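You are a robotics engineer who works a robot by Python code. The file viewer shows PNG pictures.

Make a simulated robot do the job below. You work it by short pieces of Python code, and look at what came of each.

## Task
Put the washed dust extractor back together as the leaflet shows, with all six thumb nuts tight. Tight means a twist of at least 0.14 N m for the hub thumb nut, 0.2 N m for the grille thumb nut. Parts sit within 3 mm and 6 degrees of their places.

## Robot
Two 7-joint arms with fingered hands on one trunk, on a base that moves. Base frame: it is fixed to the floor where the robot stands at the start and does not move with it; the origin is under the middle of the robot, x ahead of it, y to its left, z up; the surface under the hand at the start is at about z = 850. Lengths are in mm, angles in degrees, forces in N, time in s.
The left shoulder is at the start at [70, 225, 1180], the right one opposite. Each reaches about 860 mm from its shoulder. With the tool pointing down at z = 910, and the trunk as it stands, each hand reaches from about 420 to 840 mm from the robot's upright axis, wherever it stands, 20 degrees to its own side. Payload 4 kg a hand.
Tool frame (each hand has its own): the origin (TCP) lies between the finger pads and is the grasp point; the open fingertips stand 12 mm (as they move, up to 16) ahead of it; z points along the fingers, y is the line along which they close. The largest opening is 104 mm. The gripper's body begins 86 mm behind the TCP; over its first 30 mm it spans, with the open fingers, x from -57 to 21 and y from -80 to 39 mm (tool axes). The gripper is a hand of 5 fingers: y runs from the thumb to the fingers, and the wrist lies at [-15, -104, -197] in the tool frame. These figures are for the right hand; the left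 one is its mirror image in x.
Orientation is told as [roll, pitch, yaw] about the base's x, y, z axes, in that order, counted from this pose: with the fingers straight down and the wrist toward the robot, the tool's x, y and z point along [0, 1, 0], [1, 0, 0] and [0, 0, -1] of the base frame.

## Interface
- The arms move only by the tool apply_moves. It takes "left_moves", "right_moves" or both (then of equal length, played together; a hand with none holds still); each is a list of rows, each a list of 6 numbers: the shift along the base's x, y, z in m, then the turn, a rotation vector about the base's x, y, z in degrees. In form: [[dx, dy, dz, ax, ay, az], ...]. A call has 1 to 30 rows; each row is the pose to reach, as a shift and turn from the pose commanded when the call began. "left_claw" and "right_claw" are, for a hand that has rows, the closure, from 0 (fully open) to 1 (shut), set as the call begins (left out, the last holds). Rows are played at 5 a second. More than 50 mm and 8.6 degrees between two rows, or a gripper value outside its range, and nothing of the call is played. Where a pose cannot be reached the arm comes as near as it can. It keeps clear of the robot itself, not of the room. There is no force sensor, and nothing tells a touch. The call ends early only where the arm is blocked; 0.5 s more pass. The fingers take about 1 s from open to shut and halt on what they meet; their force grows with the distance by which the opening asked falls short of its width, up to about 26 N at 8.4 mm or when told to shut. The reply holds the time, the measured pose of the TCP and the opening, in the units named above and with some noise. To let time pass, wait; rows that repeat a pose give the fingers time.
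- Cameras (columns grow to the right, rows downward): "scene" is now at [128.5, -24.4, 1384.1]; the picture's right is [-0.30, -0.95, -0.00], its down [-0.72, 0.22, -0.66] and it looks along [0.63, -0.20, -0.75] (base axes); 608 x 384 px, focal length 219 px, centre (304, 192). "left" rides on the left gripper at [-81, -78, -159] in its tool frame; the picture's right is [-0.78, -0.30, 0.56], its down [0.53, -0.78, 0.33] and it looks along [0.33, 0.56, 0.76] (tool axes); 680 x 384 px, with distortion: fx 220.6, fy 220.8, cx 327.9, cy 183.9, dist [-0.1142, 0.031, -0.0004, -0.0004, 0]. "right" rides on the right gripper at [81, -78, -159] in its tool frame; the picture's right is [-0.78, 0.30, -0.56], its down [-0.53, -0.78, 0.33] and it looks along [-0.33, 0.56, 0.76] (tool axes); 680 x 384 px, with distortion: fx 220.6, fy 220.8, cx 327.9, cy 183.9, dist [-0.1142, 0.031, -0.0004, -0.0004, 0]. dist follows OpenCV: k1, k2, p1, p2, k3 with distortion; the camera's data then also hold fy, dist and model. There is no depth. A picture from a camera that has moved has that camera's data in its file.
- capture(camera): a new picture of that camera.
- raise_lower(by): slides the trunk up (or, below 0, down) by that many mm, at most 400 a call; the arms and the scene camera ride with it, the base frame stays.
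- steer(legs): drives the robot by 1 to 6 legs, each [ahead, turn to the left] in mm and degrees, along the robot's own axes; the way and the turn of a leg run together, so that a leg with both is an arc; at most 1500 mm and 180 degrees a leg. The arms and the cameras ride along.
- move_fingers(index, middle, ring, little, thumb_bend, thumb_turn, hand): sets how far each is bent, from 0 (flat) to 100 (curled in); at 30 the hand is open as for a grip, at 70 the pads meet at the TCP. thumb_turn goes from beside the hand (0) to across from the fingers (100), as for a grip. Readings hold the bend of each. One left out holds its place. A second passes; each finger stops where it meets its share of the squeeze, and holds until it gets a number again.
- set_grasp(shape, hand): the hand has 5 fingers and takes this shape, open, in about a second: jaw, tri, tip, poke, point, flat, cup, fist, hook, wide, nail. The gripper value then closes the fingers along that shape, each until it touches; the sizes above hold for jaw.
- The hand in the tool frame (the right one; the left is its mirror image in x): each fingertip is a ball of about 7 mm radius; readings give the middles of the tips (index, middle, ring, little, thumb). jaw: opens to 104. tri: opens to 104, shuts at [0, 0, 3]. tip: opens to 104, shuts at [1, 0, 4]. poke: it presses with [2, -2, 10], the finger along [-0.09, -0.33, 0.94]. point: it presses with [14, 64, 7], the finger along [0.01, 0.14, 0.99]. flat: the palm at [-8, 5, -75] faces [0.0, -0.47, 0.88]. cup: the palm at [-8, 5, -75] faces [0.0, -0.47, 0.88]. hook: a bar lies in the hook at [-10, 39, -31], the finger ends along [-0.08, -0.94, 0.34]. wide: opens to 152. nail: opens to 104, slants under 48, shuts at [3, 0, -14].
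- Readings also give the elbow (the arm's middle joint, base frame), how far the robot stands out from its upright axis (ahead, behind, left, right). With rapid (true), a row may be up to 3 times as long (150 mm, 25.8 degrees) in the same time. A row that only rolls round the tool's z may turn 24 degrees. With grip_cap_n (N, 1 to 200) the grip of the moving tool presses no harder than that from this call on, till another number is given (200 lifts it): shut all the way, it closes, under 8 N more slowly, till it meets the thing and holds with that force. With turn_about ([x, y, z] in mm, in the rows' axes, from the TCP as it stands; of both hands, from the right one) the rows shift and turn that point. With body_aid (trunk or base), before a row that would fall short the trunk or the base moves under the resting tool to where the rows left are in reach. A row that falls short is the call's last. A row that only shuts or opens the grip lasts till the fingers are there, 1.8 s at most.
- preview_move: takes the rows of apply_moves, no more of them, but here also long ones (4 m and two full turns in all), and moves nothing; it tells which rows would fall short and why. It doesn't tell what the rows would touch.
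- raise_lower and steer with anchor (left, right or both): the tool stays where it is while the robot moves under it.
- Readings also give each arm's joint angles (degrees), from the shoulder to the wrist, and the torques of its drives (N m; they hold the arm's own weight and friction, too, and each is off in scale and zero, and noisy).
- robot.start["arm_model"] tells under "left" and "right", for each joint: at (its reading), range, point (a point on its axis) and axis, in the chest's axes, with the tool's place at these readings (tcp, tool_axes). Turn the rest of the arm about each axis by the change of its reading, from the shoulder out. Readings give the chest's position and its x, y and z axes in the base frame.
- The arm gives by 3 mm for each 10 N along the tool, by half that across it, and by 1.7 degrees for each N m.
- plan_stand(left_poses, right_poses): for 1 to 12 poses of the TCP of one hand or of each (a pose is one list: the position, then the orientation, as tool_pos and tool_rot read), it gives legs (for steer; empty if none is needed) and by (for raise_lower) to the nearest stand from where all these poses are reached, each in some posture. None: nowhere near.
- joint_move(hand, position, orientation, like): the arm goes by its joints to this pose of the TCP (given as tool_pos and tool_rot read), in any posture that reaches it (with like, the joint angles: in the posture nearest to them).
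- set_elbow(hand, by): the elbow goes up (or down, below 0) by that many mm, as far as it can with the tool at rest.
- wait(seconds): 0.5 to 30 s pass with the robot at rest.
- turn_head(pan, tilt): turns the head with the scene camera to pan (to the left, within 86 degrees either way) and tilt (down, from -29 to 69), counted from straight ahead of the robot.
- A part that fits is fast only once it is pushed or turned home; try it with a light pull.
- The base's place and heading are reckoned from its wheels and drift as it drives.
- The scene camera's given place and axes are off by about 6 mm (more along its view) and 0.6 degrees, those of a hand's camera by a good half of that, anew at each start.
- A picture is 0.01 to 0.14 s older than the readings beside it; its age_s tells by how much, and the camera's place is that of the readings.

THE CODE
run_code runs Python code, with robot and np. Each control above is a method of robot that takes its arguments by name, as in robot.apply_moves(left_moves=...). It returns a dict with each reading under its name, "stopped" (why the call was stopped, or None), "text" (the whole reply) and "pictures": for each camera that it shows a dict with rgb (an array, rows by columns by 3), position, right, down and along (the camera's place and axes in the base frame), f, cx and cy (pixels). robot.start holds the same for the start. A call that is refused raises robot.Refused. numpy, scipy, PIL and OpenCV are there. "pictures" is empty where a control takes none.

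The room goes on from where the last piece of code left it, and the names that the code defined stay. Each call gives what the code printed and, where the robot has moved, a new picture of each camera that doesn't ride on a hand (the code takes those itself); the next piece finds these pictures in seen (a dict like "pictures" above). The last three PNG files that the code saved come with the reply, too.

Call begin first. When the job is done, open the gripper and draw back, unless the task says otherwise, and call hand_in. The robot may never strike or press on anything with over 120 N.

Request:
begin()

```text
The code runs in /workdir/runs/start0.
clock: 0.0
left_tool_pos: [505.0, 64.7, 1108.1]
left_tool_rot: [0.0, 0.0, 0.1]
left_opening: 103.8
left_shape: jaw
left_bend: [30.0, 30.0, 30.0, 30.0, 30.0, 97.0]
left_fingertips: [[-5.7, 58.0, 2.5], [11.5, 58.9, 3.3], [28.0, 60.0, 0.7], [43.1, 57.3, -19.3], [0.2, -58.9, 2.0]]
left_joint angles: [90.8, 28.6, -67.3, 114.1, 62.1, -104.9, 75.4]
left_joint torques: [15.82, -0.44, 7.66, 0.98, -0.45, 0.07, -0.06]
left_elbow: [369.0, 366.3, 1192.6]
right_tool_pos: [432.3, -398.6, 1204.2]
right_tool_rot: [0.0, -0.1, 0.0]
right_opening: 103.6
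right_shape: jaw
right_bend: [30.0, 30.0, 30.0, 30.0, 30.0, 97.0]
right_fingertips: [[6.8, 57.5, 2.6], [-11.0, 58.6, 4.0], [-28.0, 58.8, -0.4], [-42.9, 56.4, -19.6], [-0.4, -59.3, 2.1]]
right_joint angles: [70.5, 72.7, -19.7, 112.6, -98.1, 109.1, -150.9]
right_joint torques: [8.87, 4.13, 5.67, -0.7, -0.34, -0.71, -0.05]
right_elbow: [175.5, -539.7, 1160.5]
trunk travel left (down, up): [-675.0, 265.0]
robot x, y, heading: [-0.3, -2.5, 0.1]
stands out: [581.0, 270.0, 438.0, 613.0]
chest position: [-0.4, 0.4, 1178.9]
chest axes: [[1.0, 0.0, -0.0002], [0.0, 1.0, 0.0001], [0.0002, -0.0001, 1.0]]
head pan, tilt: [-17.3, 48.9]
at 0 s; pictures: scene
```

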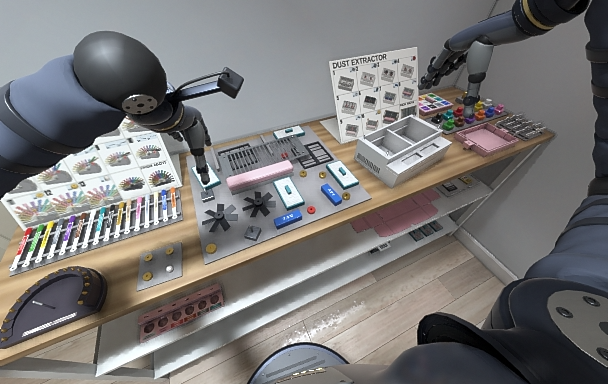

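```python
import numpy as np, cv2
from PIL import Image
print(robot.start.keys())
print(robot.start['arm_model'])
def save(name, pic, s=2, crop=None):
    im = pic['rgb']
    if crop is not None:
        x0,y0,x1,y1=crop
        im=im[y0:y1,x0:x1]
    im=cv2.resize(im,None,fx=s,fy=s,interpolation=cv2.INTER_CUBIC)
    Image.fromarray(im).save(name)
r=robot.capture(camera='scene'); print(r['text']); P=r['pictures']['scene']
save('s.png',P,3)
r=robot.capture(camera='left'); save('l.png',r['pictures']['left'],2)
r=robot.capture(camera='right'); save('r.png',r['pictures']['right'],2)
print({k:v for k,v in r['pictures']['right'].items() if k!='rgb'})
```

```text
dict_keys(['stopped', 'text', 'clock', 'left_tool_pos', 'left_tool_rot', 'left_opening', 'left_shape', 'left_bend', 'left_fingertips', 'left_joint angles', 'left_joint torques', 'left_elbow', 'right_tool_pos', 'right_tool_rot', 'right_opening', 'right_shape', 'right_bend', 'right_fingertips', 'right_joint angles', 'right_joint torques', 'right_elbow', 'trunk travel left (down, up)', 'robot x, y, heading', 'stands out', 'chest position', 'chest axes', 'head pan, tilt', 'pictures', 'arm_model'])
{'left': {'at': [90.75, 28.62, -67.28, 114.1, 62.07, -104.95, 75.38], 'range': [[-66.0, 170.0], [-23.0, 147.0], [-147.0, 147.0], [2.0, 144.0], [-164.0, 164.0], [-115.0, 115.0], [-172.0, 172.0]], 'point': [[69.8, 155.1, 0.1], [69.8, 225.1, 0.1], [156.7, 272.6, 1.2], [368.2, 367.0, 11.7], [391.7, 276.5, 50.2], [400.2, 79.4, 124.7], [433.3, 79.4, 80.7]], 'axis': [[0.0, -1.0, 0.0001], [-0.0133, 0.0001, 0.9999], [-0.8777, -0.4791, -0.0117], [0.1973, -0.3392, -0.9198], [-0.0402, 0.9347, -0.3533], [-0.773, -0.2531, -0.5818], [-0.6014, 0.0001, 0.799]], 'slides': [False, False, False, False, False, False, False], 'tcp': [504.6, 64.4, -72.6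], 'tool_axes': [[-0.0005, 1.0, -0.0005], [1.0, 0.0005, -0.0006], [-0.0006, -0.0005, -1.0]]}, 'right': {'at': [70.49, 72.7, -19.65, 112.62, -98.08, 109.12, -150.88], 'range': [[-66.0, 170.0], [-23.0, 147.0], [-147.0, 147.0], [2.0, 144.0], [-164.0, 164.0], [-115.0, 115.0], [-172.0, 172.0]], 'point': [[69.8, -154.9, 0.1], [69.8, -224.9, 0.1], [97.6, -319.4, -9.7], [174.7, -537.9, -17.0], [230.4, -509.2, 62.4], [327.7, -412.3, 222.3], [360.9, -412.3, 178.4]], 'axis': [[0.0, -1.0, 0.0001], [-0.3338, -0.0001, -0.9426], [0.2804, -0.9548, -0.0992], [-0.7353, -0.28, 0.6172], [0.4617, 0.4597, 0.7586], [-0.3879, 0.8738, -0.2933], [0.6025, -0.0004, -0.7981]], 'slides': [False, False, False, False, False, False, False], 'tcp': [432.3, -397.4, 25.2], 'tool_axes': [[0.0006, 1.0, -0.0001], [1.0, -0.0006, 0.0009], [0.0009, -0.0001, -1.0]]}}
taken
{'position': array([ 354.1, -316. , 1362.4]), 'right': array([ 0.2965, -0.7763,  0.5562]), 'down': array([-0.7769, -0.5348, -0.3324]), 'along': array([ 0.5556, -0.3335, -0.7617]), 'f': 220.6, 'cx': 327.9, 'cy': 183.9, 'fy': 220.8, 'dist': array([-0.1142,  0.031 , -0.0004, -0.0004,  0.    ]), 'model': 'radial', 'age_s': 0.069}
at 0 s; pictures: s.png, l.png, r.png
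```

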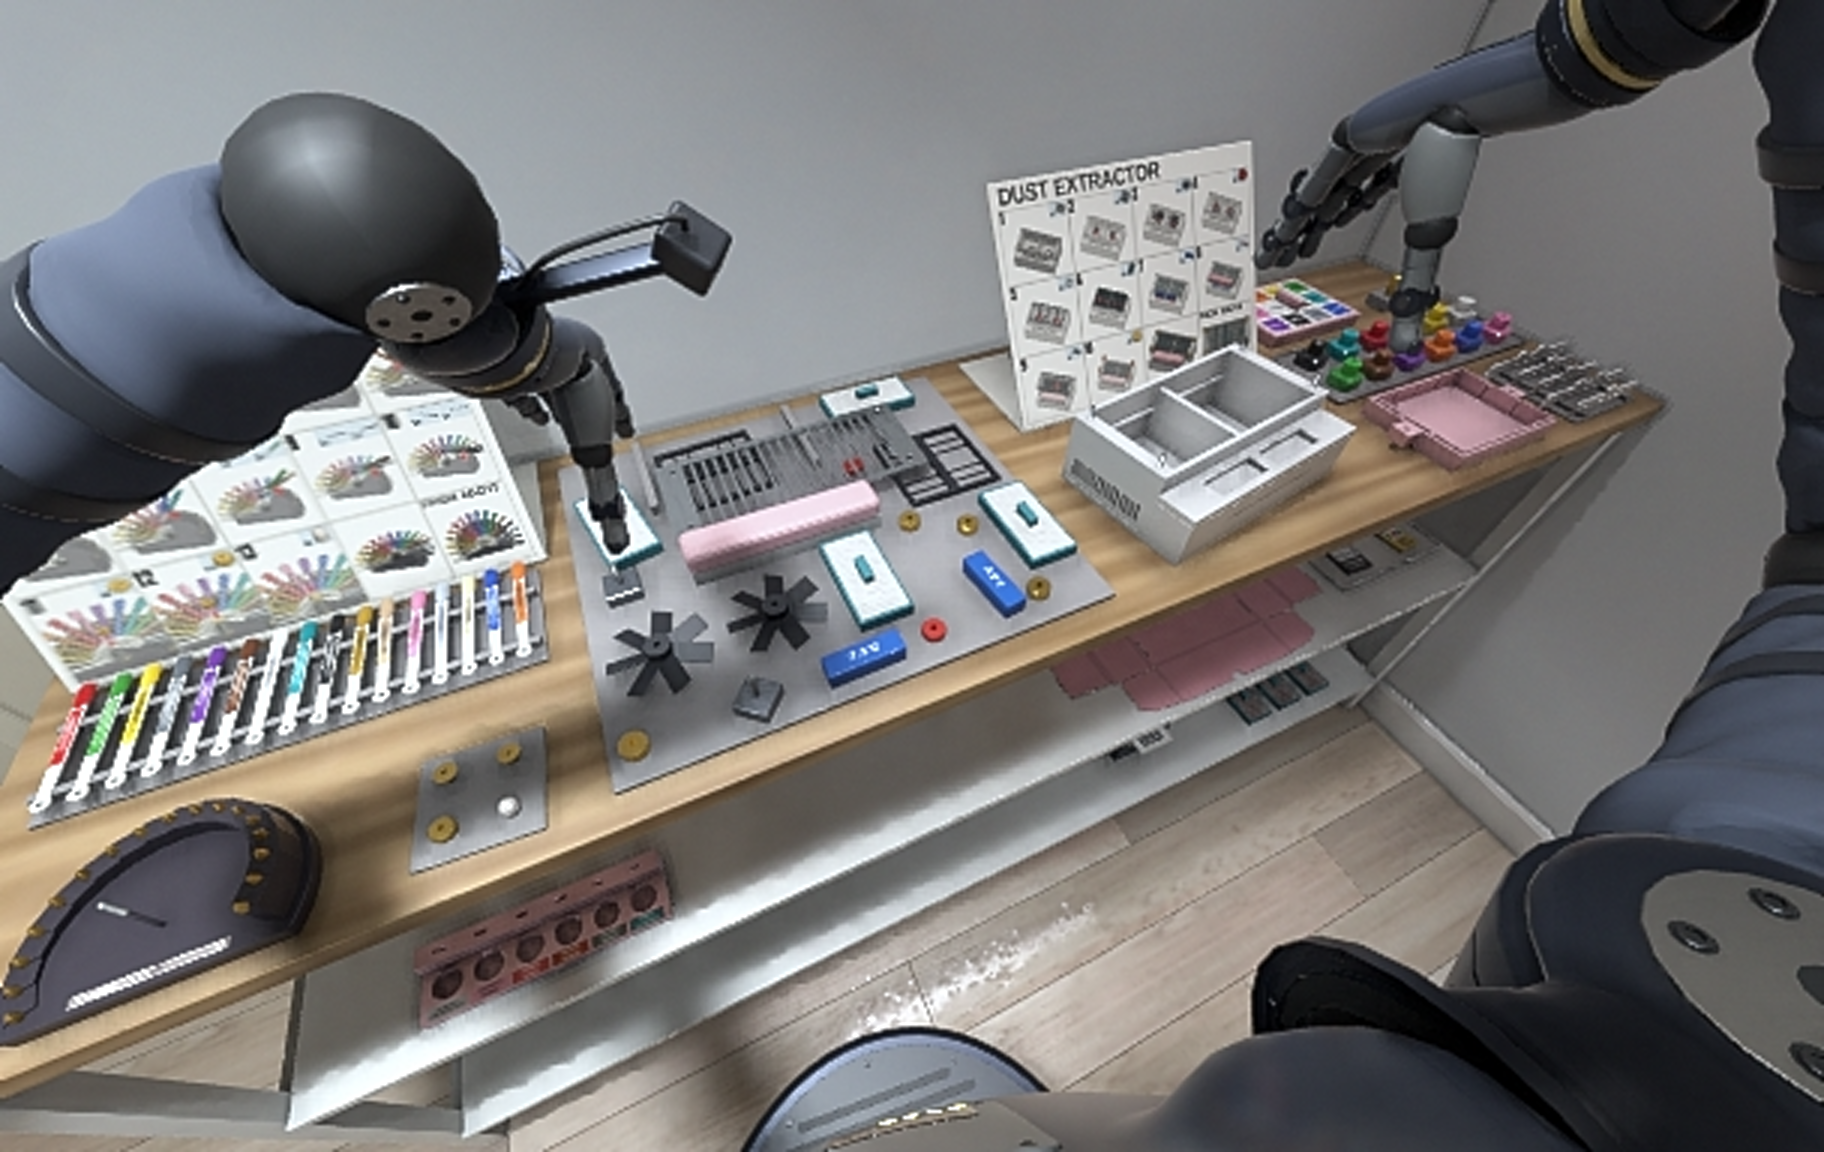

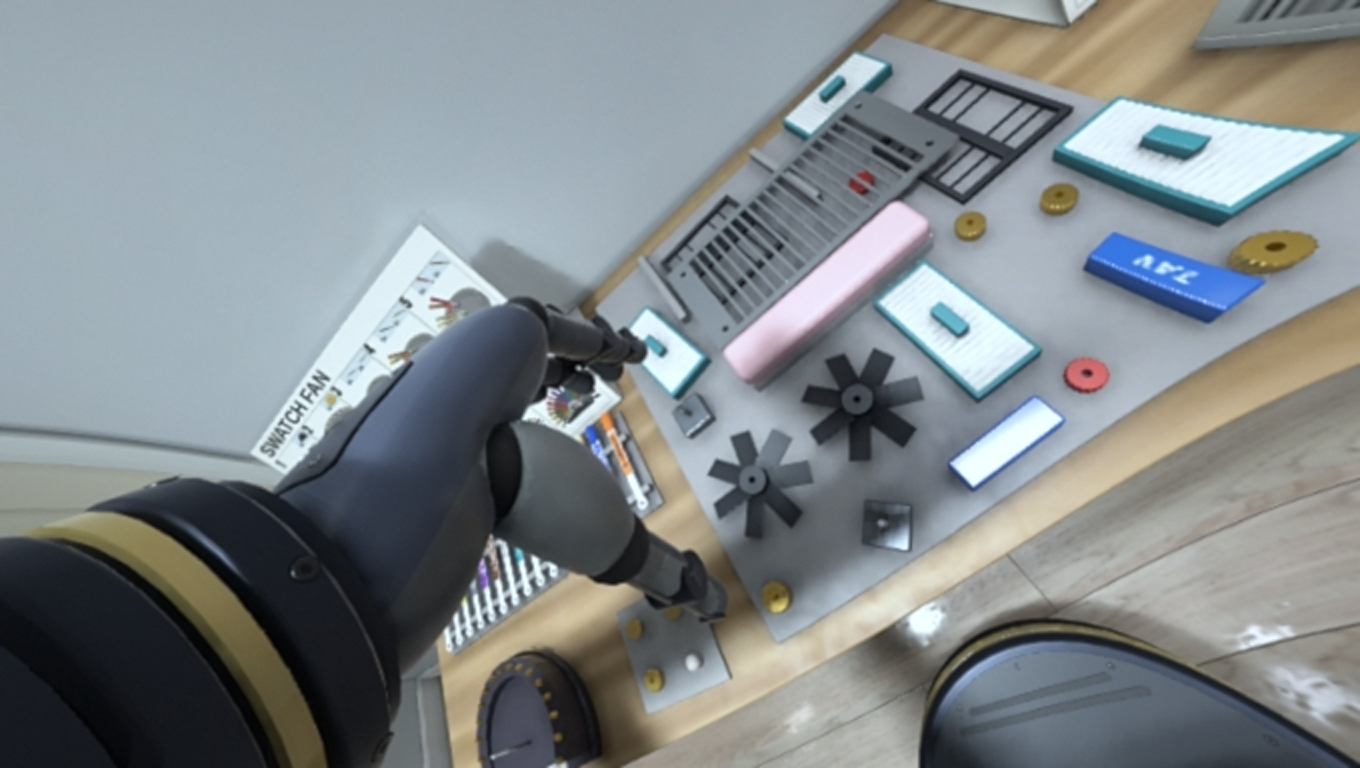

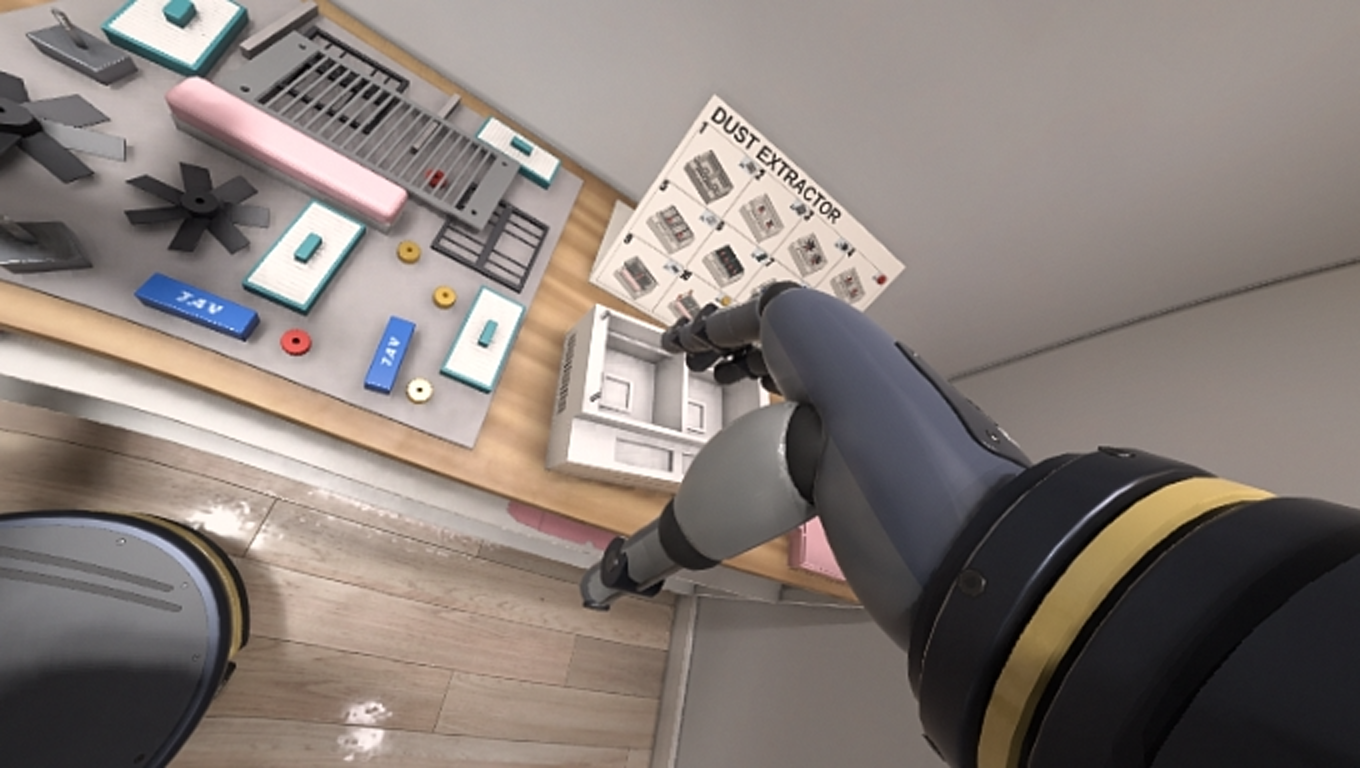

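```python
from scipy.spatial.transform import Rotation as Rot
R0=np.array([[0,1,0],[1,0,0],[0,0,-1.]]).T
def rpy2R(rpy): return Rot.from_euler('xyz',rpy,degrees=True).as_matrix()@R0
def R2rpy(R): return Rot.from_matrix(R@R0.T).as_euler('xyz',degrees=True)
def Kof(p):
    return np.array([[p['f'],0,p['cx']],[0,p.get('fy',p['f']),p['cy']],[0,0,1.]]), np.array(p.get('dist',np.zeros(5)),float)
def camR(p):
    M=np.array([p['right'],p['down'],p['along']]).T
    U,_,Vt=np.linalg.svd(M); return U@Vt
def ray(p,u,v):
    K,d=Kof(p)
    xy=cv2.undistortPointsIter(np.array([[[u,v]]],float),K,d,None,None,(cv2.TERM_CRITERIA_COUNT|cv2.TERM_CRITERIA_EPS,100,1e-9))[0,0]
    w=camR(p)@np.array([xy[0],xy[1],1.]); return np.array(p['position'],float), w/np.linalg.norm(w)
def onz(p,u,v,z):
    o,d=ray(p,u,v); return o+d*(z-o[2])/d[2]
def proj(p,X):
    X=np.atleast_2d(np.array(X,float)); K,d=Kof(p)
    c=(X-np.array(p['position']))@camR(p)
    x=c[:,0]/c[:,2]; y=c[:,1]/c[:,2]; r2=x*x+y*y
    k1,k2,p1,p2,k3=d
    f=1+k1*r2+k2*r2*r2+k3*r2**3
    xd=x*f+2*p1*x*y+p2*(r2+2*x*x); yd=y*f+p1*(r2+2*y*y)+2*p2*x*y
    return np.stack([K[0,0]*xd+K[0,2],K[1,1]*yd+K[1,2]],1)
def tri(obs):
    A=np.zeros((3,3));b=np.zeros(3);rs=[]
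    for p,u,v in obs:
        o,d=ray(p,u,v);M=np.eye(3)-np.outer(d,d);A+=M;b+=M@o;rs.append((o,d))
    X=np.linalg.solve(A,b)
    return X,[round(float(np.linalg.norm(np.cross(X-o,d))),1) for o,d in rs]
S0=robot.capture(camera='scene')['pictures']['scene']
L0=robot.capture(camera='left')['pictures']['left']
Rr0=robot.capture(camera='right')['pictures']['right']
def un(u,v,s): return ((u+.5)/s-.5,(v+.5)/s-.5)
np.set_printoptions(precision=1,suppress=True,linewidth=200)
for n,a,b in [('TL',(988,182),(715,95)),('TR',(1251,141),(905,267)),('BL',(1021,428),(592,280)),('matFR',(1113,596),(472,447)),('matBR',(927,377),(583,179)),('rednut',(933,628),(296,341)),('housingFL',(1176,560),(548,466)),('hBLtop',(1091,408),(598,304))]:
    print(n,tri([(S0,*un(*a,3)),(Rr0,*un(*b,2))]))
for n,a,b in [('matFL',(615,791),(779,641)),('rednut',(933,628),(1086,373)),('matBR',(927,377),(883,35))]:
    print(n,tri([(S0,*un(*a,3)),(L0,*un(*b,2))]))
```

```text
TL (array([ 935.8, -367.9, 1108.5]), [5.3, 5.3])
TR (array([1030.8, -810.7, 1092.1]), [7.9, 7.9])
BL (array([ 809.3, -393.2,  831.7]), [1.5, 1.5])
matFR (array([ 496.6, -365.8,  834.1]), [0.7, 0.7])
matBR (array([ 944.4, -295.6,  856.6]), [8.2, 8.2])
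rednut (array([ 496. , -159.4,  859.1]), [0.4, 0.4])
housingFL (array([ 518.9, -456.1,  839.4]), [0.6, 0.6])
hBLtop (array([ 669.5, -396.5,  959.5]), [6.4, 6.4])
matFL (array([413.9, 144.2, 861.1]), [0.2, 0.2])
rednut (array([ 494.1, -160.9,  862.7]), [2.3, 2.3])
matBR (array([1013.8, -325.1,  805.8]), [3.9, 3.9])
at 0 s; pictures: none, as the robot has not moved
```

```python
import time, pickle
ST={'last':robot.start}
CMD={}
def upd(r):
    if 'right_tool_pos' in r: ST['last']=r
    return r
def meas(h):
    r=ST['last']; return np.array(r[h+'_tool_pos'],float), rpy2R(r[h+'_tool_rot'])
def sync(h=None):
    for k in ([h] if h else ['left','right']): CMD[k]=meas(k)
sync()
def rows_to(h,p,R,step=40,astep=7,start=None):
    p0,Rc=CMD[h]
    ps,Rs=start if start is not None else (p0,Rc)
    p=np.array(p,float)
    rv=Rot.from_matrix(R@Rs.T).as_rotvec()
    n=int(max(1,np.ceil(np.linalg.norm(p-ps)/step),np.ceil(np.degrees(np.linalg.norm(rv))/astep)))
    out=[]
    for i in range(1,n+1):
        t=i/n; out.append((ps+(p-ps)*t, Rot.from_rotvec(rv*t).as_matrix()@Rs))
    return out
def enc(h,poses):
    p0,Rc=CMD[h]
    return [[*map(float,(p-p0)/1000),*map(float,Rot.from_matrix(R@Rc.T).as_rotvec(degrees=True))] for p,R in poses]
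def play(h,poses,claw=None,quiet=False,**kw):
    r=None
    for i in range(0,len(poses),30):
        ch=poses[i:i+30]
        a={h+'_moves':enc(h,ch)}
        if claw is not None and i==0: a[h+'_claw']=claw
        r=upd(robot.apply_moves(**a,**kw))
        CMD[h]=ch[-1]
        pm,Rm=meas(h)
        if r['stopped']:
            print('STOPPED',r['stopped']); sync(h); break
    if not quiet: st(h)
    return r
def mv(h,p=None,R=None,step=40,astep=7,claw=None,**kw):
    if p is None: p=CMD[h][0]
    if R is None: R=CMD[h][1]
    R=np.array(R,float)
    if R.shape==(3,): R=rpy2R(R)
    return play(h,rows_to(h,p,R,step,astep),claw,**kw)
def rel(h,d,**kw): return mv(h,CMD[h][0]+np.array(d,float),**kw)
def st(h):
    r=ST['last']; pm,Rm=meas(h)
    print(h,'t',r['clock'],'pos',pm,'rot',np.array(r[h+'_tool_rot']),'err',pm-CMD[h][0],'aerr',Rot.from_matrix(Rm@CMD[h][1].T).as_rotvec(degrees=True),'open',r[h+'_opening'],'q',np.array(r[h+'_joint angles']).round(0))
def prev(h,p,R):
    R=np.array(R,float)
    if R.shape==(3,): R=rpy2R(R)
    ps=rows_to(h,p,R,100,20)
    r=robot.preview_move(**{h+'_moves':enc(h,ps)}); print(r['text']); return r
PICS={}
def cap(c,name=None,s=2,crop=None):
    p=robot.capture(camera=c)['pictures'][c]
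    if name: PICS[name]=p; save(name+'.png',p,s,crop)
    return p
r=prev('right',[680,-560,1090],[0,-15,0])
r=prev('right',[700,-600,1050],[0,-15,-20])
print(onz(S0,*un(920,1028,3),250),onz(S0,*un(920,1028,3),150))
print(tri([(S0,*un(920,1028,3)),(Rr0,*un(205,540,2))]))
```

```text
right hand would fall short: row 3, 4 (row 3: joint 7 at its end (1 is at the shoulder); short by 11.0 mm and 1.0 degrees; another posture of the arm reaches the last pose; with body_aid the robot looks for a place from which the rows are in reach)
right fingertips at the last pose, as now bent (base frame): [[737.0, -553.0, 1103.0], [738.0, -570.0, 1102.0], [737.0, -587.0, 1106.0], [730.0, -602.0, 1124.0], [624.0, -559.0, 1074.0]]
every row is in reach
right fingertips at the last pose, as now bent (base frame): [[756.0, -613.0, 1063.0], [751.0, -629.0, 1062.0], [744.0, -645.0, 1066.0], [733.0, -656.0, 1084.0], [647.0, -579.0, 1034.0]]
[250.6 -72.8 250. ] [261.4 -77.1 150. ]
(array([260.9, -73.9, 179.5]), [3.3, 3.3])
at 0 s; pictures: scene
```

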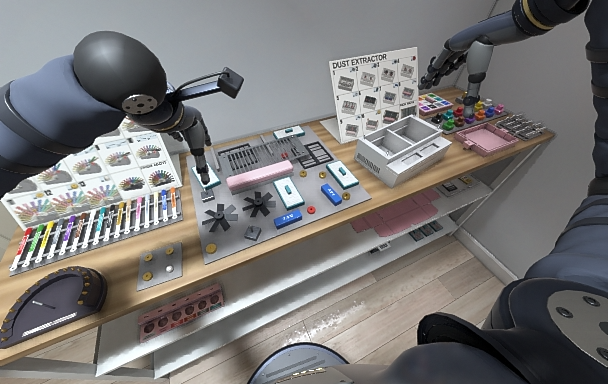

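```python
r=mv('right',[700,-600,1050],[0,-15,-20])
p=cap('right','r1',2)
print(p['position'])
```

```text
right t 2.6 pos [ 700.6 -599.3 1049.3] rot [  0.  -15.  -20.2] err [ 0.6  0.7 -0.7] aerr [ 0.  -0.  -0.2] open 103.6 q [  68.   54.  -36.   54. -131.   58. -170.]
[ 617.2 -482.5 1183.5]
at 3 s; pictures: scene, r1.png
```

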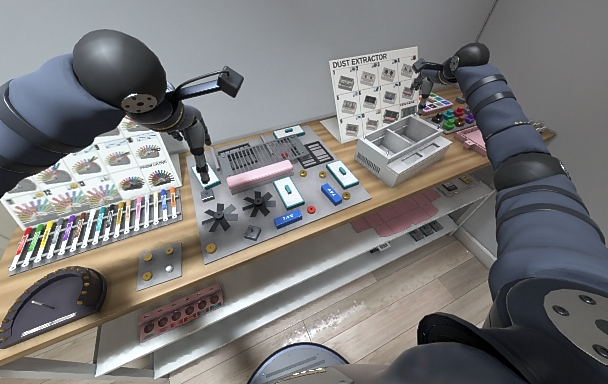

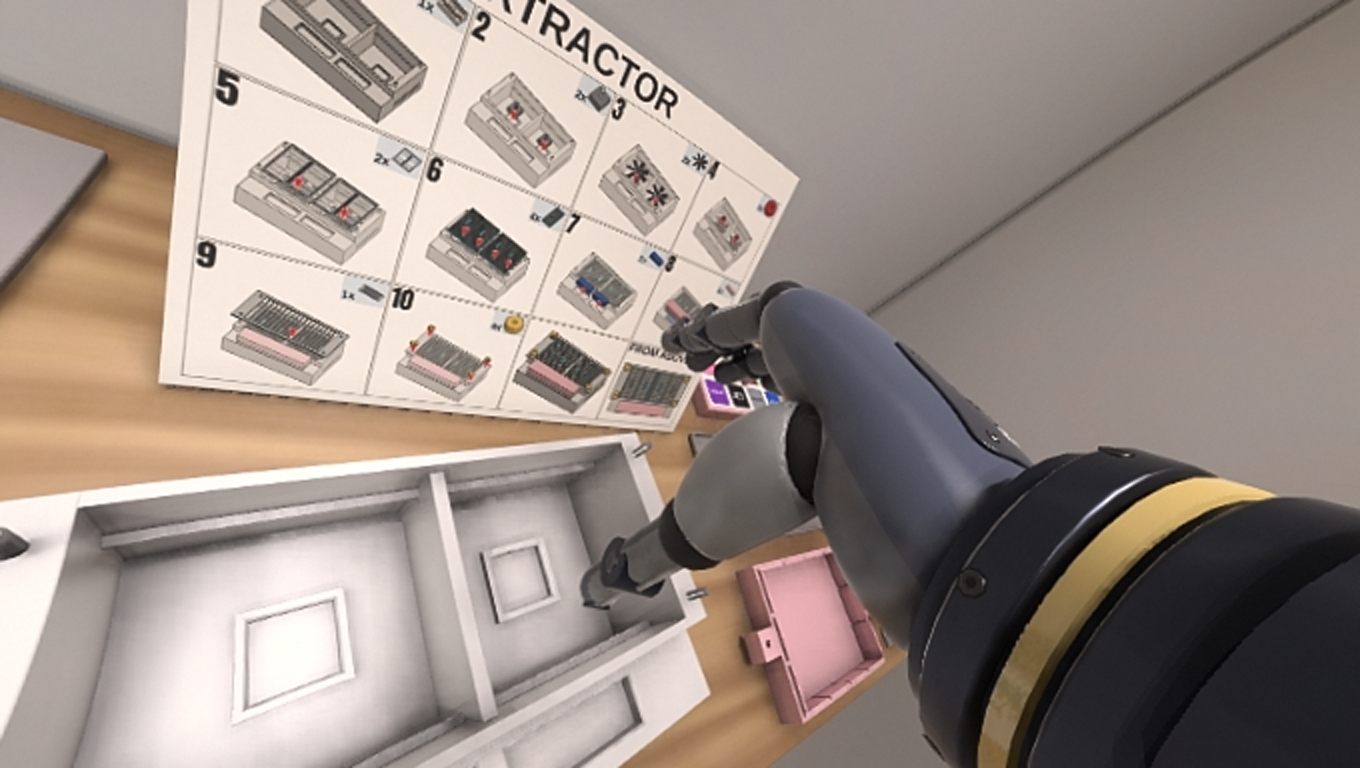

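```python
p1=PICS['r1']
TR,e=tri([(p1,*un(799,179,2)),(Rr0,*un(905,267,2)),(S0,*un(1251,141,3))]);print(TR,e)
BL,e=tri([(p1,*un(160,382,2)),(Rr0,*un(592,280,2)),(S0,*un(1021,428,3))]);print(BL,e)
BR=onz(p1,*un(676,430,2),850);print(BR, onz(p1,*un(160,382,2),850))
def planeview(p,O,ex,ey,w,h,s=3,interp=cv2.INTER_CUBIC):
    xs,ys=np.meshgrid(np.arange(int(w*s))/s,np.arange(int(h*s))/s)
    X=O+xs[...,None]*ex+ys[...,None]*ey
    uv=proj(p,X.reshape(-1,3)).reshape(*xs.shape,2).astype(np.float32)
    c=(X-p['position'])@camR(p)
    bad=(c[...,2]<=1)|(np.hypot(c[...,0],c[...,1])>2.3*c[...,2])
    uv[bad]=-10
    return cv2.remap(p['rgb'],uv[...,0],uv[...,1],interp)
BL=onz(p1,*un(160,382,2),850)
ex=(BR-BL);W=np.linalg.norm(ex);ex/=W
up=TR-BR; up-=ex*(up@ex); H=np.linalg.norm(up); up/=H
print(W,H,ex*100,up*100)
LF=(BL+up*(H+10)-ex*10,ex,-up,W+20,H+20)
Image.fromarray(planeview(p1,*LF,s=4)).save('lf.png')
```

```text
[ 961.1 -755.8 1119.1] [4.2, 7.4, 11.3]
[ 793.7 -387.   846. ] [2.2, 4.9, 3.1]
[ 854.  -817.3  850. ] [ 789.8 -386.7  850. ]
435.4313699016892 292.6644849149813 [ 14.7 -98.9   0. ] [38.9  5.8 92. ]
at 3 s; pictures: lf.png
```

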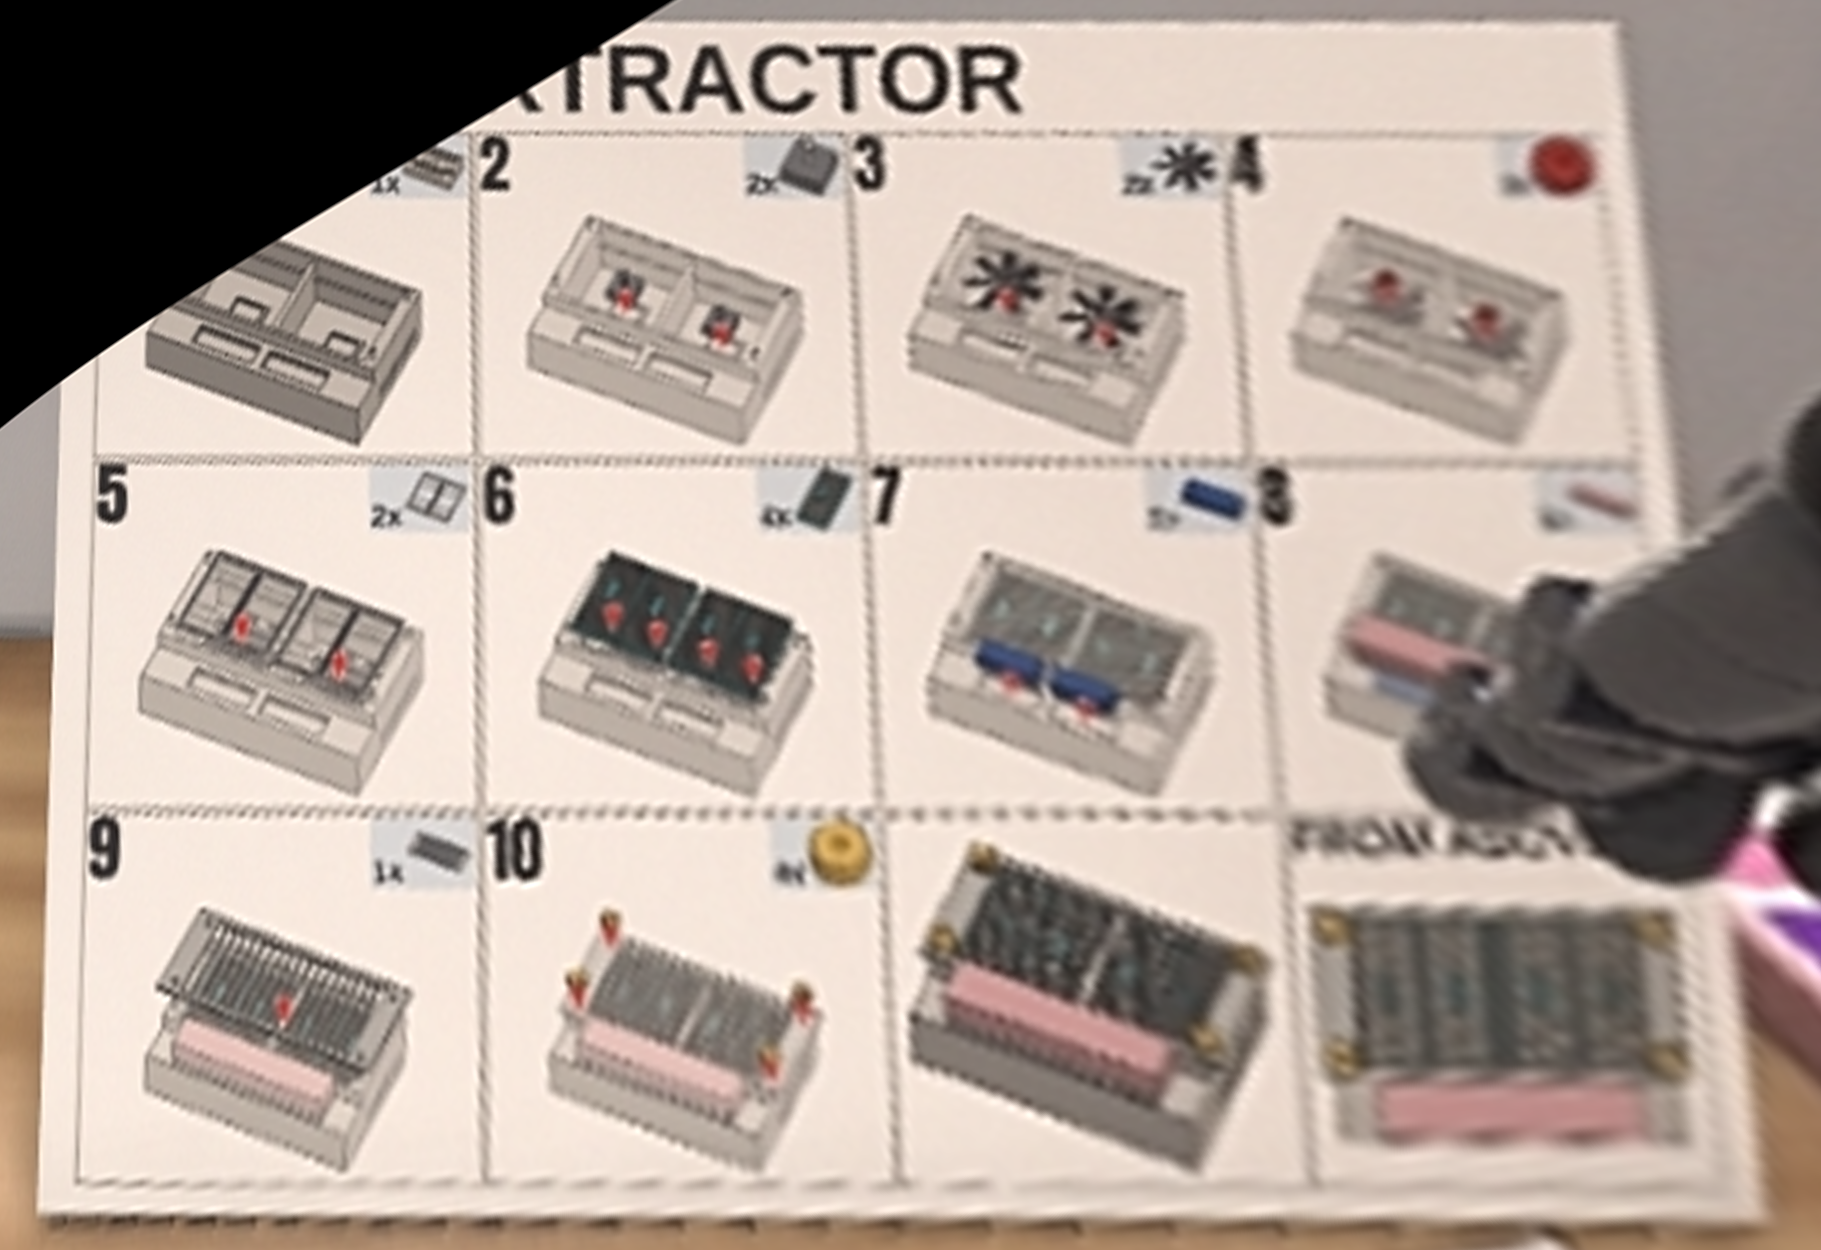

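```python
AM=robot.start['arm_model']
def fk(h,q,full=False):
    m=AM[h]; T=np.eye(4); pts=[];axs=[]
    for i in range(7):
        a=np.array(m['axis'][i]);a=a/np.linalg.norm(a);p=np.array(m['point'][i])
        pts.append(T[:3,:3]@p+T[:3,3]);axs.append(T[:3,:3]@a)
        Ri=Rot.from_rotvec(a*np.radians(q[i]-m['at'][i])).as_matrix()
        Ti=np.eye(4);Ti[:3,:3]=Ri;Ti[:3,3]=p-Ri@p
        T=T@Ti
    P=T[:3,:3]@np.array(m['tcp'])+T[:3,3]; R=T[:3,:3]@np.array(m['tool_axes']).T
    return (P,R,np.array(pts),np.array(axs)) if full else (P,R)
def chest():
    r=ST['last']; return np.array(r['chest position']),np.array(r['chest axes']).T
def ik(h,p,R,q0,ch=None,it=100,center=0.02):
    c,Rc=ch if ch is not None else chest()
    R=np.array(R,float)
    if R.shape==(3,): R=rpy2R(R)
    pt=Rc.T@(np.array(p)-c);Rt=Rc.T@R
    rg=np.array(AM[h]['range']);q=np.array(q0,float);mid=rg.mean(1);hw=(rg[:,1]-rg[:,0])/2
    for k in range(it):
        P,Rq,pts,axs=fk(h,q,True)
        e=np.r_[(pt-P)/300,Rot.from_matrix(Rt@Rq.T).as_rotvec()]
        J=np.r_[np.cross(axs,P-pts).T/300,axs.T]
        Jp=J.T@np.linalg.inv(J@J.T+1e-3*np.eye(6))
        g=-((q-mid)/hw)**5*center*(k<it-15)*10
        dq=Jp@e+(np.eye(7)-Jp@J)@g
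        n=np.abs(dq).max()
        if n>0.3:dq*=0.3/n
        q=np.clip(q+np.degrees(dq),rg[:,0],rg[:,1])
    P,Rq=fk(h,q)
    return q,np.linalg.norm(pt-P),np.degrees(np.linalg.norm(Rot.from_matrix(Rt@Rq.T).as_rotvec()))
q=ST['last']['right_joint angles'];P,R=fk('right',q);print(P+chest()[0],R2rpy(R),meas('right')[0],chest()[0])
_,_,pts,axs=fk('right',q,True);print(pts)
for dz in [0,-100]:
  ch=(np.array([0,0,1180+dz]),np.eye(3))
  for P in [(620,-520,920),(600,0,870),(500,130,870),(850,-230,870)]:
    print(dz,P)
    for yaw in range(-90,151,30):
        q,e,a=ik('right',P,[0,0,yaw],[60,50,-30,60,50,-60,10],ch,it=50)
        print('   ',yaw,q.round(0),round(e,1),round(a,1))
```

```text
[ 699.5 -597.6 1051.1] [  0.  -15.  -20.1] [ 700.6 -599.3 1049.3] [   0.4    0.5 1179.6]
[[  69.8 -154.9    0.1]
 [  69.8 -224.9    0.1]
 [ 124.1 -304.9  -21.3]
 [ 265.4 -484.5  -59.9]
 [ 357.1 -520.3  -36.5]
 [ 551.4 -560.    35. ]
 [ 592.1 -574.9    1.1]]
0 (620, -520, 920)
    -90 [  61.   42.  -43.   61.   20. -103.   89.] 0.0 0.0
    -60 [ 55.  53. -44.  75.  31. -87.  69.] 0.0 0.0
    -30 [ 49.  59. -38.  78.  44. -70.  39.] 0.0 0.0
    0 [ 47.  60. -32.  70.  66. -63.  -3.] 0.0 0.0
    30 [ 56.  55. -32.  52.  84. -73. -47.] 0.0 0.0
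    60 [ 75.  42. -33.  15.  78. -92. -92.] 7.5 0.4
    90 [  76.   41.  -35.   19.   73. -109. -114.] 55.6 3.7
    120 [  80.   39.  -44.   19.   68. -115. -140.] 61.3 10.5
    150 [  82.   36.  -55.   19.   61. -115. -164.] 52.0 16.8
0 (600, 0, 870)
    -90 [  67.  -18.  -57.   35.   16. -115.  128.] 10.1 2.6
    -60 [  61.   -6.  -64.   62.   15. -114.  108.] 0.0 0.0
    -30 [  61.    5.  -69.   79.   20. -101.   89.] 0.0 0.0
    0 [ 58.  14. -67.  88.  25. -85.  63.] 0.0 0.0
    30 [ 57.  19. -62.  88.  40. -69.  29.] 0.0 0.0
    60 [ 58.  19. -59.  79.  64. -64. -13.] 0.0 0.0
    90 [ 64.  14. -60.  62.  86. -73. -54.] 0.0 0.0
    120 [ 72.   2. -64.  35.  96. -89. -92.] 0.0 0.0
    150 [  76.   -8.  -63.   19.   89. -105. -122.] 22.9 1.4
0 (500, 130, 870)
    -90 [  72.  -23.  -83.   34.   50. -115.  150.] 80.5 6.4
    -60 [  68.  -21.  -84.   57.   38. -115.  131.] 7.5 1.9
    -30 [  62.  -12.  -80.   76.   23. -111.  105.] 0.0 0.0
    0 [ 61.  -3. -80.  89.  23. -96.  81.] 0.0 0.0
    30 [ 59.   5. -75.  94.  30. -78.  51.] 0.0 0.0
    60 [ 58.   8. -71.  90.  50. -66.  14.] 0.0 0.0
    90 [ 62.   6. -69.  78.  75. -66. -29.] 0.0 0.0
    120 [ 67.  -1. -71.  59.  95. -78. -67.] 0.0 0.0
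    150 [  74.  -15.  -76.   32.  102.  -95. -103.] 0.0 0.0
0 (850, -230, 870)
    -90 [ 79.  -6. -43.   5.   1. -85. 101.] 120.1 6.3
    -60 [ 80.  -6. -47.   2.   6. -67.  77.] 80.3 3.8
    -30 [ 74.   4. -52.  19.  21. -59.  50.] 51.7 2.9
    0 [ 78.   3. -57.   5.  54. -43.   3.] 44.6 1.7
    30 [ 78.   4. -46.   2.  69. -51. -45.] 79.3 3.1
    60 [ 73.  12. -41.  19.  72. -70. -67.] 119.4 5.0
    90 [ 74.  14. -41.  21.  74. -85. -91.] 153.9 7.4
    120 [  84.    8.  -44.    2.   70.  -97. -120.] 184.6 11.9
    150 [  86.    8.  -49.    2.   67. -106. -139.] 210.1 19.2
-100 (620, -520, 920)
    -90 [  76.   45.  -54.   62.   29. -110.   87.] 0.0 0.0
    -60 [ 72.  56. -53.  75.  39. -95.  67.] 0.0 0.0
    -30 [ 64.  62. -44.  78.  50. -80.  37.] 0.0 0.0
    0 [ 62.  62. -38.  71.  69. -73.  -1.] 0.0 0.0
    30 [ 70.  57. -39.  53.  85. -81. -42.] 0.0 0.0
    60 [ 89.  41. -39.  12.  78. -98. -88.] 4.4 0.3
    90 [  92.   38.  -41.    7.   72. -112. -115.] 40.0 3.6
    120 [  94.   34.  -50.    6.   68. -115. -142.] 34.3 14.1
    150 [  95.   30.  -62.    6.   63. -114. -172.] 20.9 20.3
-100 (600, 0, 870)
    -90 [  87.  -12.  -87.   42.   62. -115.  138.] 17.9 4.6
    -60 [  88.   -1.  -89.   66.   57. -112.  122.] 0.0 0.0
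    -30 [  83.    8.  -83.   83.   46. -102.   98.] 0.0 0.0
    0 [ 76.  16. -75.  92.  42. -89.  69.] 0.0 0.0
    30 [ 71.  21. -66.  92.  51. -76.  34.] 0.0 0.0
    60 [ 70.  21. -61.  83.  72. -71.  -7.] 0.0 0.0
    90 [ 74.  16. -62.  66.  92. -78. -46.] 0.0 0.0
    120 [ 81.   5. -67.  42. 104. -94. -83.] 0.0 0.0
    150 [  85.   -8.  -64.   19.   95. -112. -117.] 14.6 1.0
-100 (500, 130, 870)
    -90 [  93.  -23.  -99.   39.   84. -115.  154.] 57.0 6.7
    -60 [  96.  -21. -100.   62.   77. -111.  139.] 0.0 0.0
    -30 [  94.  -12.  -97.   80.   63. -103.  119.] 0.0 0.0
    0 [ 86.  -2. -88.  93.  49. -94.  92.] 0.0 0.0
    30 [ 77.   6. -79.  97.  47. -81.  58.] 0.0 0.0
    60 [ 73.   9. -72.  93.  61. -71.  19.] 0.0 0.0
    90 [ 73.   7. -69.  82.  83. -71. -22.] 0.0 0.0
    120 [ 78.   0. -71.  63. 102. -82. -60.] 0.0 0.0
    150 [ 84. -12. -77.  40. 112. -99. -95.] 0.0 0.0
-100 (850, -230, 870)
    -90 [ 87.  -6. -43.   4.   2. -91.  97.] 114.3 5.9
    -60 [ 88.  -6. -47.   2.   8. -74.  72.] 71.9 3.6
    -30 [ 82.   4. -50.  19.  22. -66.  45.] 42.5 2.5
    0 [ 86.   3. -51.   6.  49. -52.   1.] 32.8 1.6
    30 [ 87.   5. -44.   2.  65. -59. -41.] 63.7 3.0
    60 [ 81.  13. -41.  19.  70. -77. -63.] 106.6 5.2
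    90 [ 82.  14. -40.  20.  72. -93. -87.] 147.4 8.2
    120 [  91.    9.  -44.    2.   70. -103. -118.] 177.7 12.9
    150 [  93.    9.  -49.    2.   67. -112. -137.] 203.3 20.3
at 3 s; pictures: none, as the robot has not moved
```

```python
mv('right',[560,-450,1180],[0,0,-10])
q,e,a=ik('right',[560,-450,1180],[0,0,-10],[60,50,-30,60,50,-60,10]);print(q,e,a)
r=upd(robot.joint_move(hand='right',position=[560,-450,1180],orientation=[0,0,-10],like=[float(x) for x in q]));print(r['stopped']);sync('right');st('right')
p=cap('right','r2',2)
prev('right',[700,-740,1070],[0,-25,-25]);
```

```text
right t 4.5 pos [ 559.5 -449.3 1179.6] rot [-0.4 -0.3 -9.9] err [-0.5  0.7 -0.4] aerr [-0.4 -0.2  0.1] open 103.6 q [  78.   61.  -34.   89. -118.  102. -158.]
[105.2  69.4 -74.2  88.7  77.  -87.5  26.9] 5.282852512170504e-13 2.6335088668883365e-14
None
right t 10.1 pos [ 559.  -449.3 1180. ] rot [ 0.   0.1 -9.9] err [0. 0. 0.] aerr [0. 0. 0.] open 103.7 q [ 97.  69. -66.  90.  74. -88.  27.]
right hand would fall short: row 4 (row 4: the arm is stretched; short by 11.0 mm and 1.0 degrees; no clear posture reaches the last pose from here; it does with the base 100.0 mm ahead and 0.0 to the left; with body_aid the robot looks for a place from which the rows are in reach)
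right fingertips at the last pose, as now bent (base frame): [[752.0, -758.0, 1092.0], [746.0, -774.0, 1091.0], [738.0, -789.0, 1095.0], [722.0, -798.0, 1111.0], [653.0, -718.0, 1043.0]]
at 10 s; pictures: scene, r2.png
```

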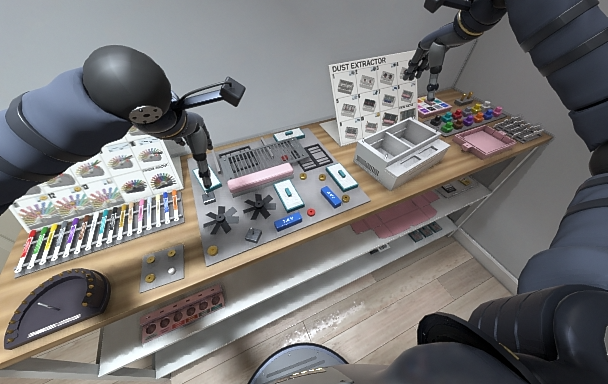

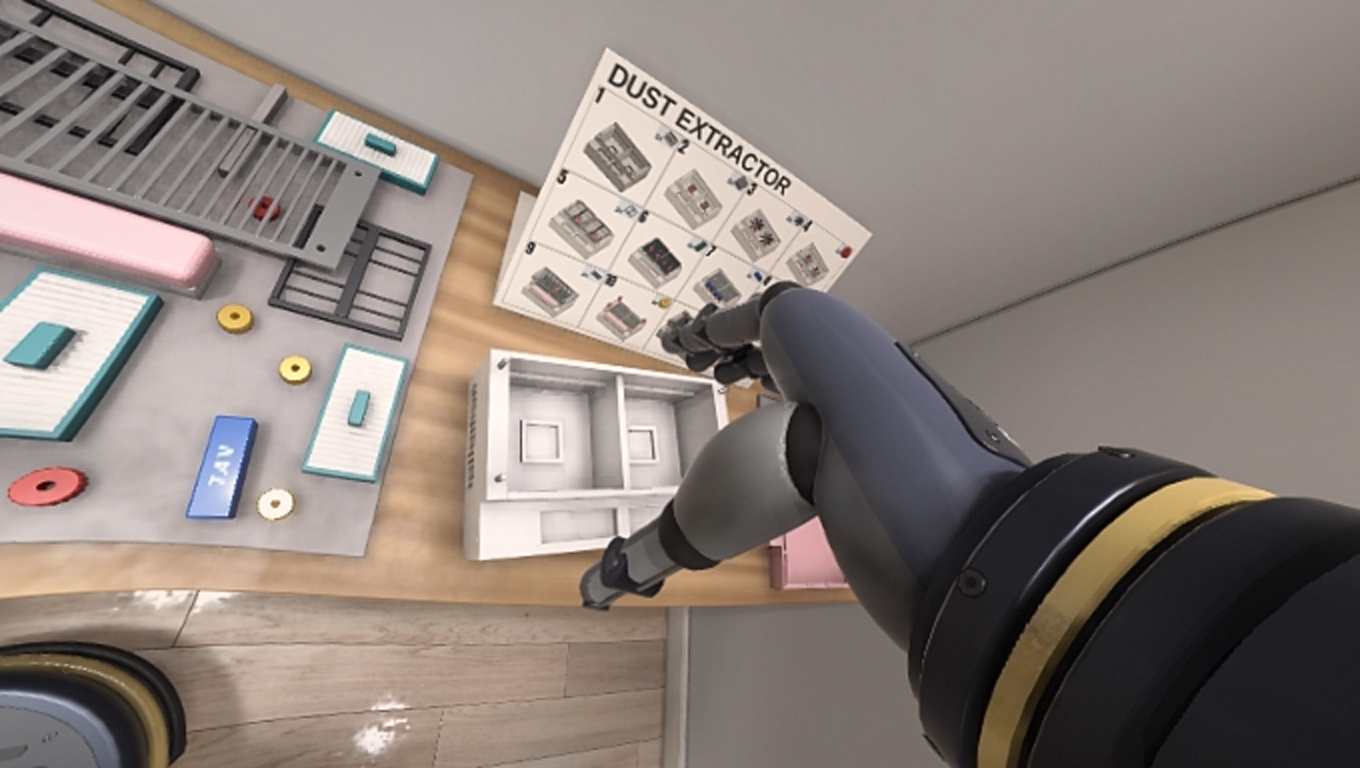

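```python
sync()
mv('left',[380,330,1180],[0,0,0])
for i,(P,y) in enumerate([([640,-330,1080],0),([720,-200,1080],0),([600,-50,1080],10)]):
    mv('right',P,[0,0,y]); upd(robot.wait(seconds=0.5))
    p=cap('right','m%d'%i,2); print(p['position'])
```

```text
left t 12.1 pos [ 379.5  330.1 1179.9] rot [-0.2 -0.2  0. ] err [-0.5  0.1 -0.1] aerr [-0.2 -0.2 -0. ] open 103.5 q [ 96.  84. -52. 131.  92. -97.  46.]
right t 13.9 pos [ 640.6 -331.1 1078.4] rot [-0.1  0.1  0.1] err [ 0.6 -1.1 -1.6] aerr [-0.1  0.1  0.1] open 103.7 q [ 86.  55. -70.  88.  68. -75.  32.]
[ 562.  -249.6 1236.1]
right t 16.4 pos [ 723.4 -201.7 1078. ] rot [ 0.   0.1 -0.1] err [ 3.4 -1.7 -2. ] aerr [ 0.   0.1 -0.1] open 103.7 q [ 88.  31. -72.  68.  60. -75.  36.]
[ 643.7 -119.2 1235.9]
right t 19.0 pos [ 602.9  -53.1 1079.3] rot [-0.1 -0.1  9.9] err [ 2.9 -3.1 -0.7] aerr [-0.1 -0.1 -0.1] open 103.7 q [ 86.  26. -72.  96.  57. -86.  55.]
[ 512.1   13.2 1236.2]
at 19 s; pictures: scene, m0.png, m1.png, m2.png
```

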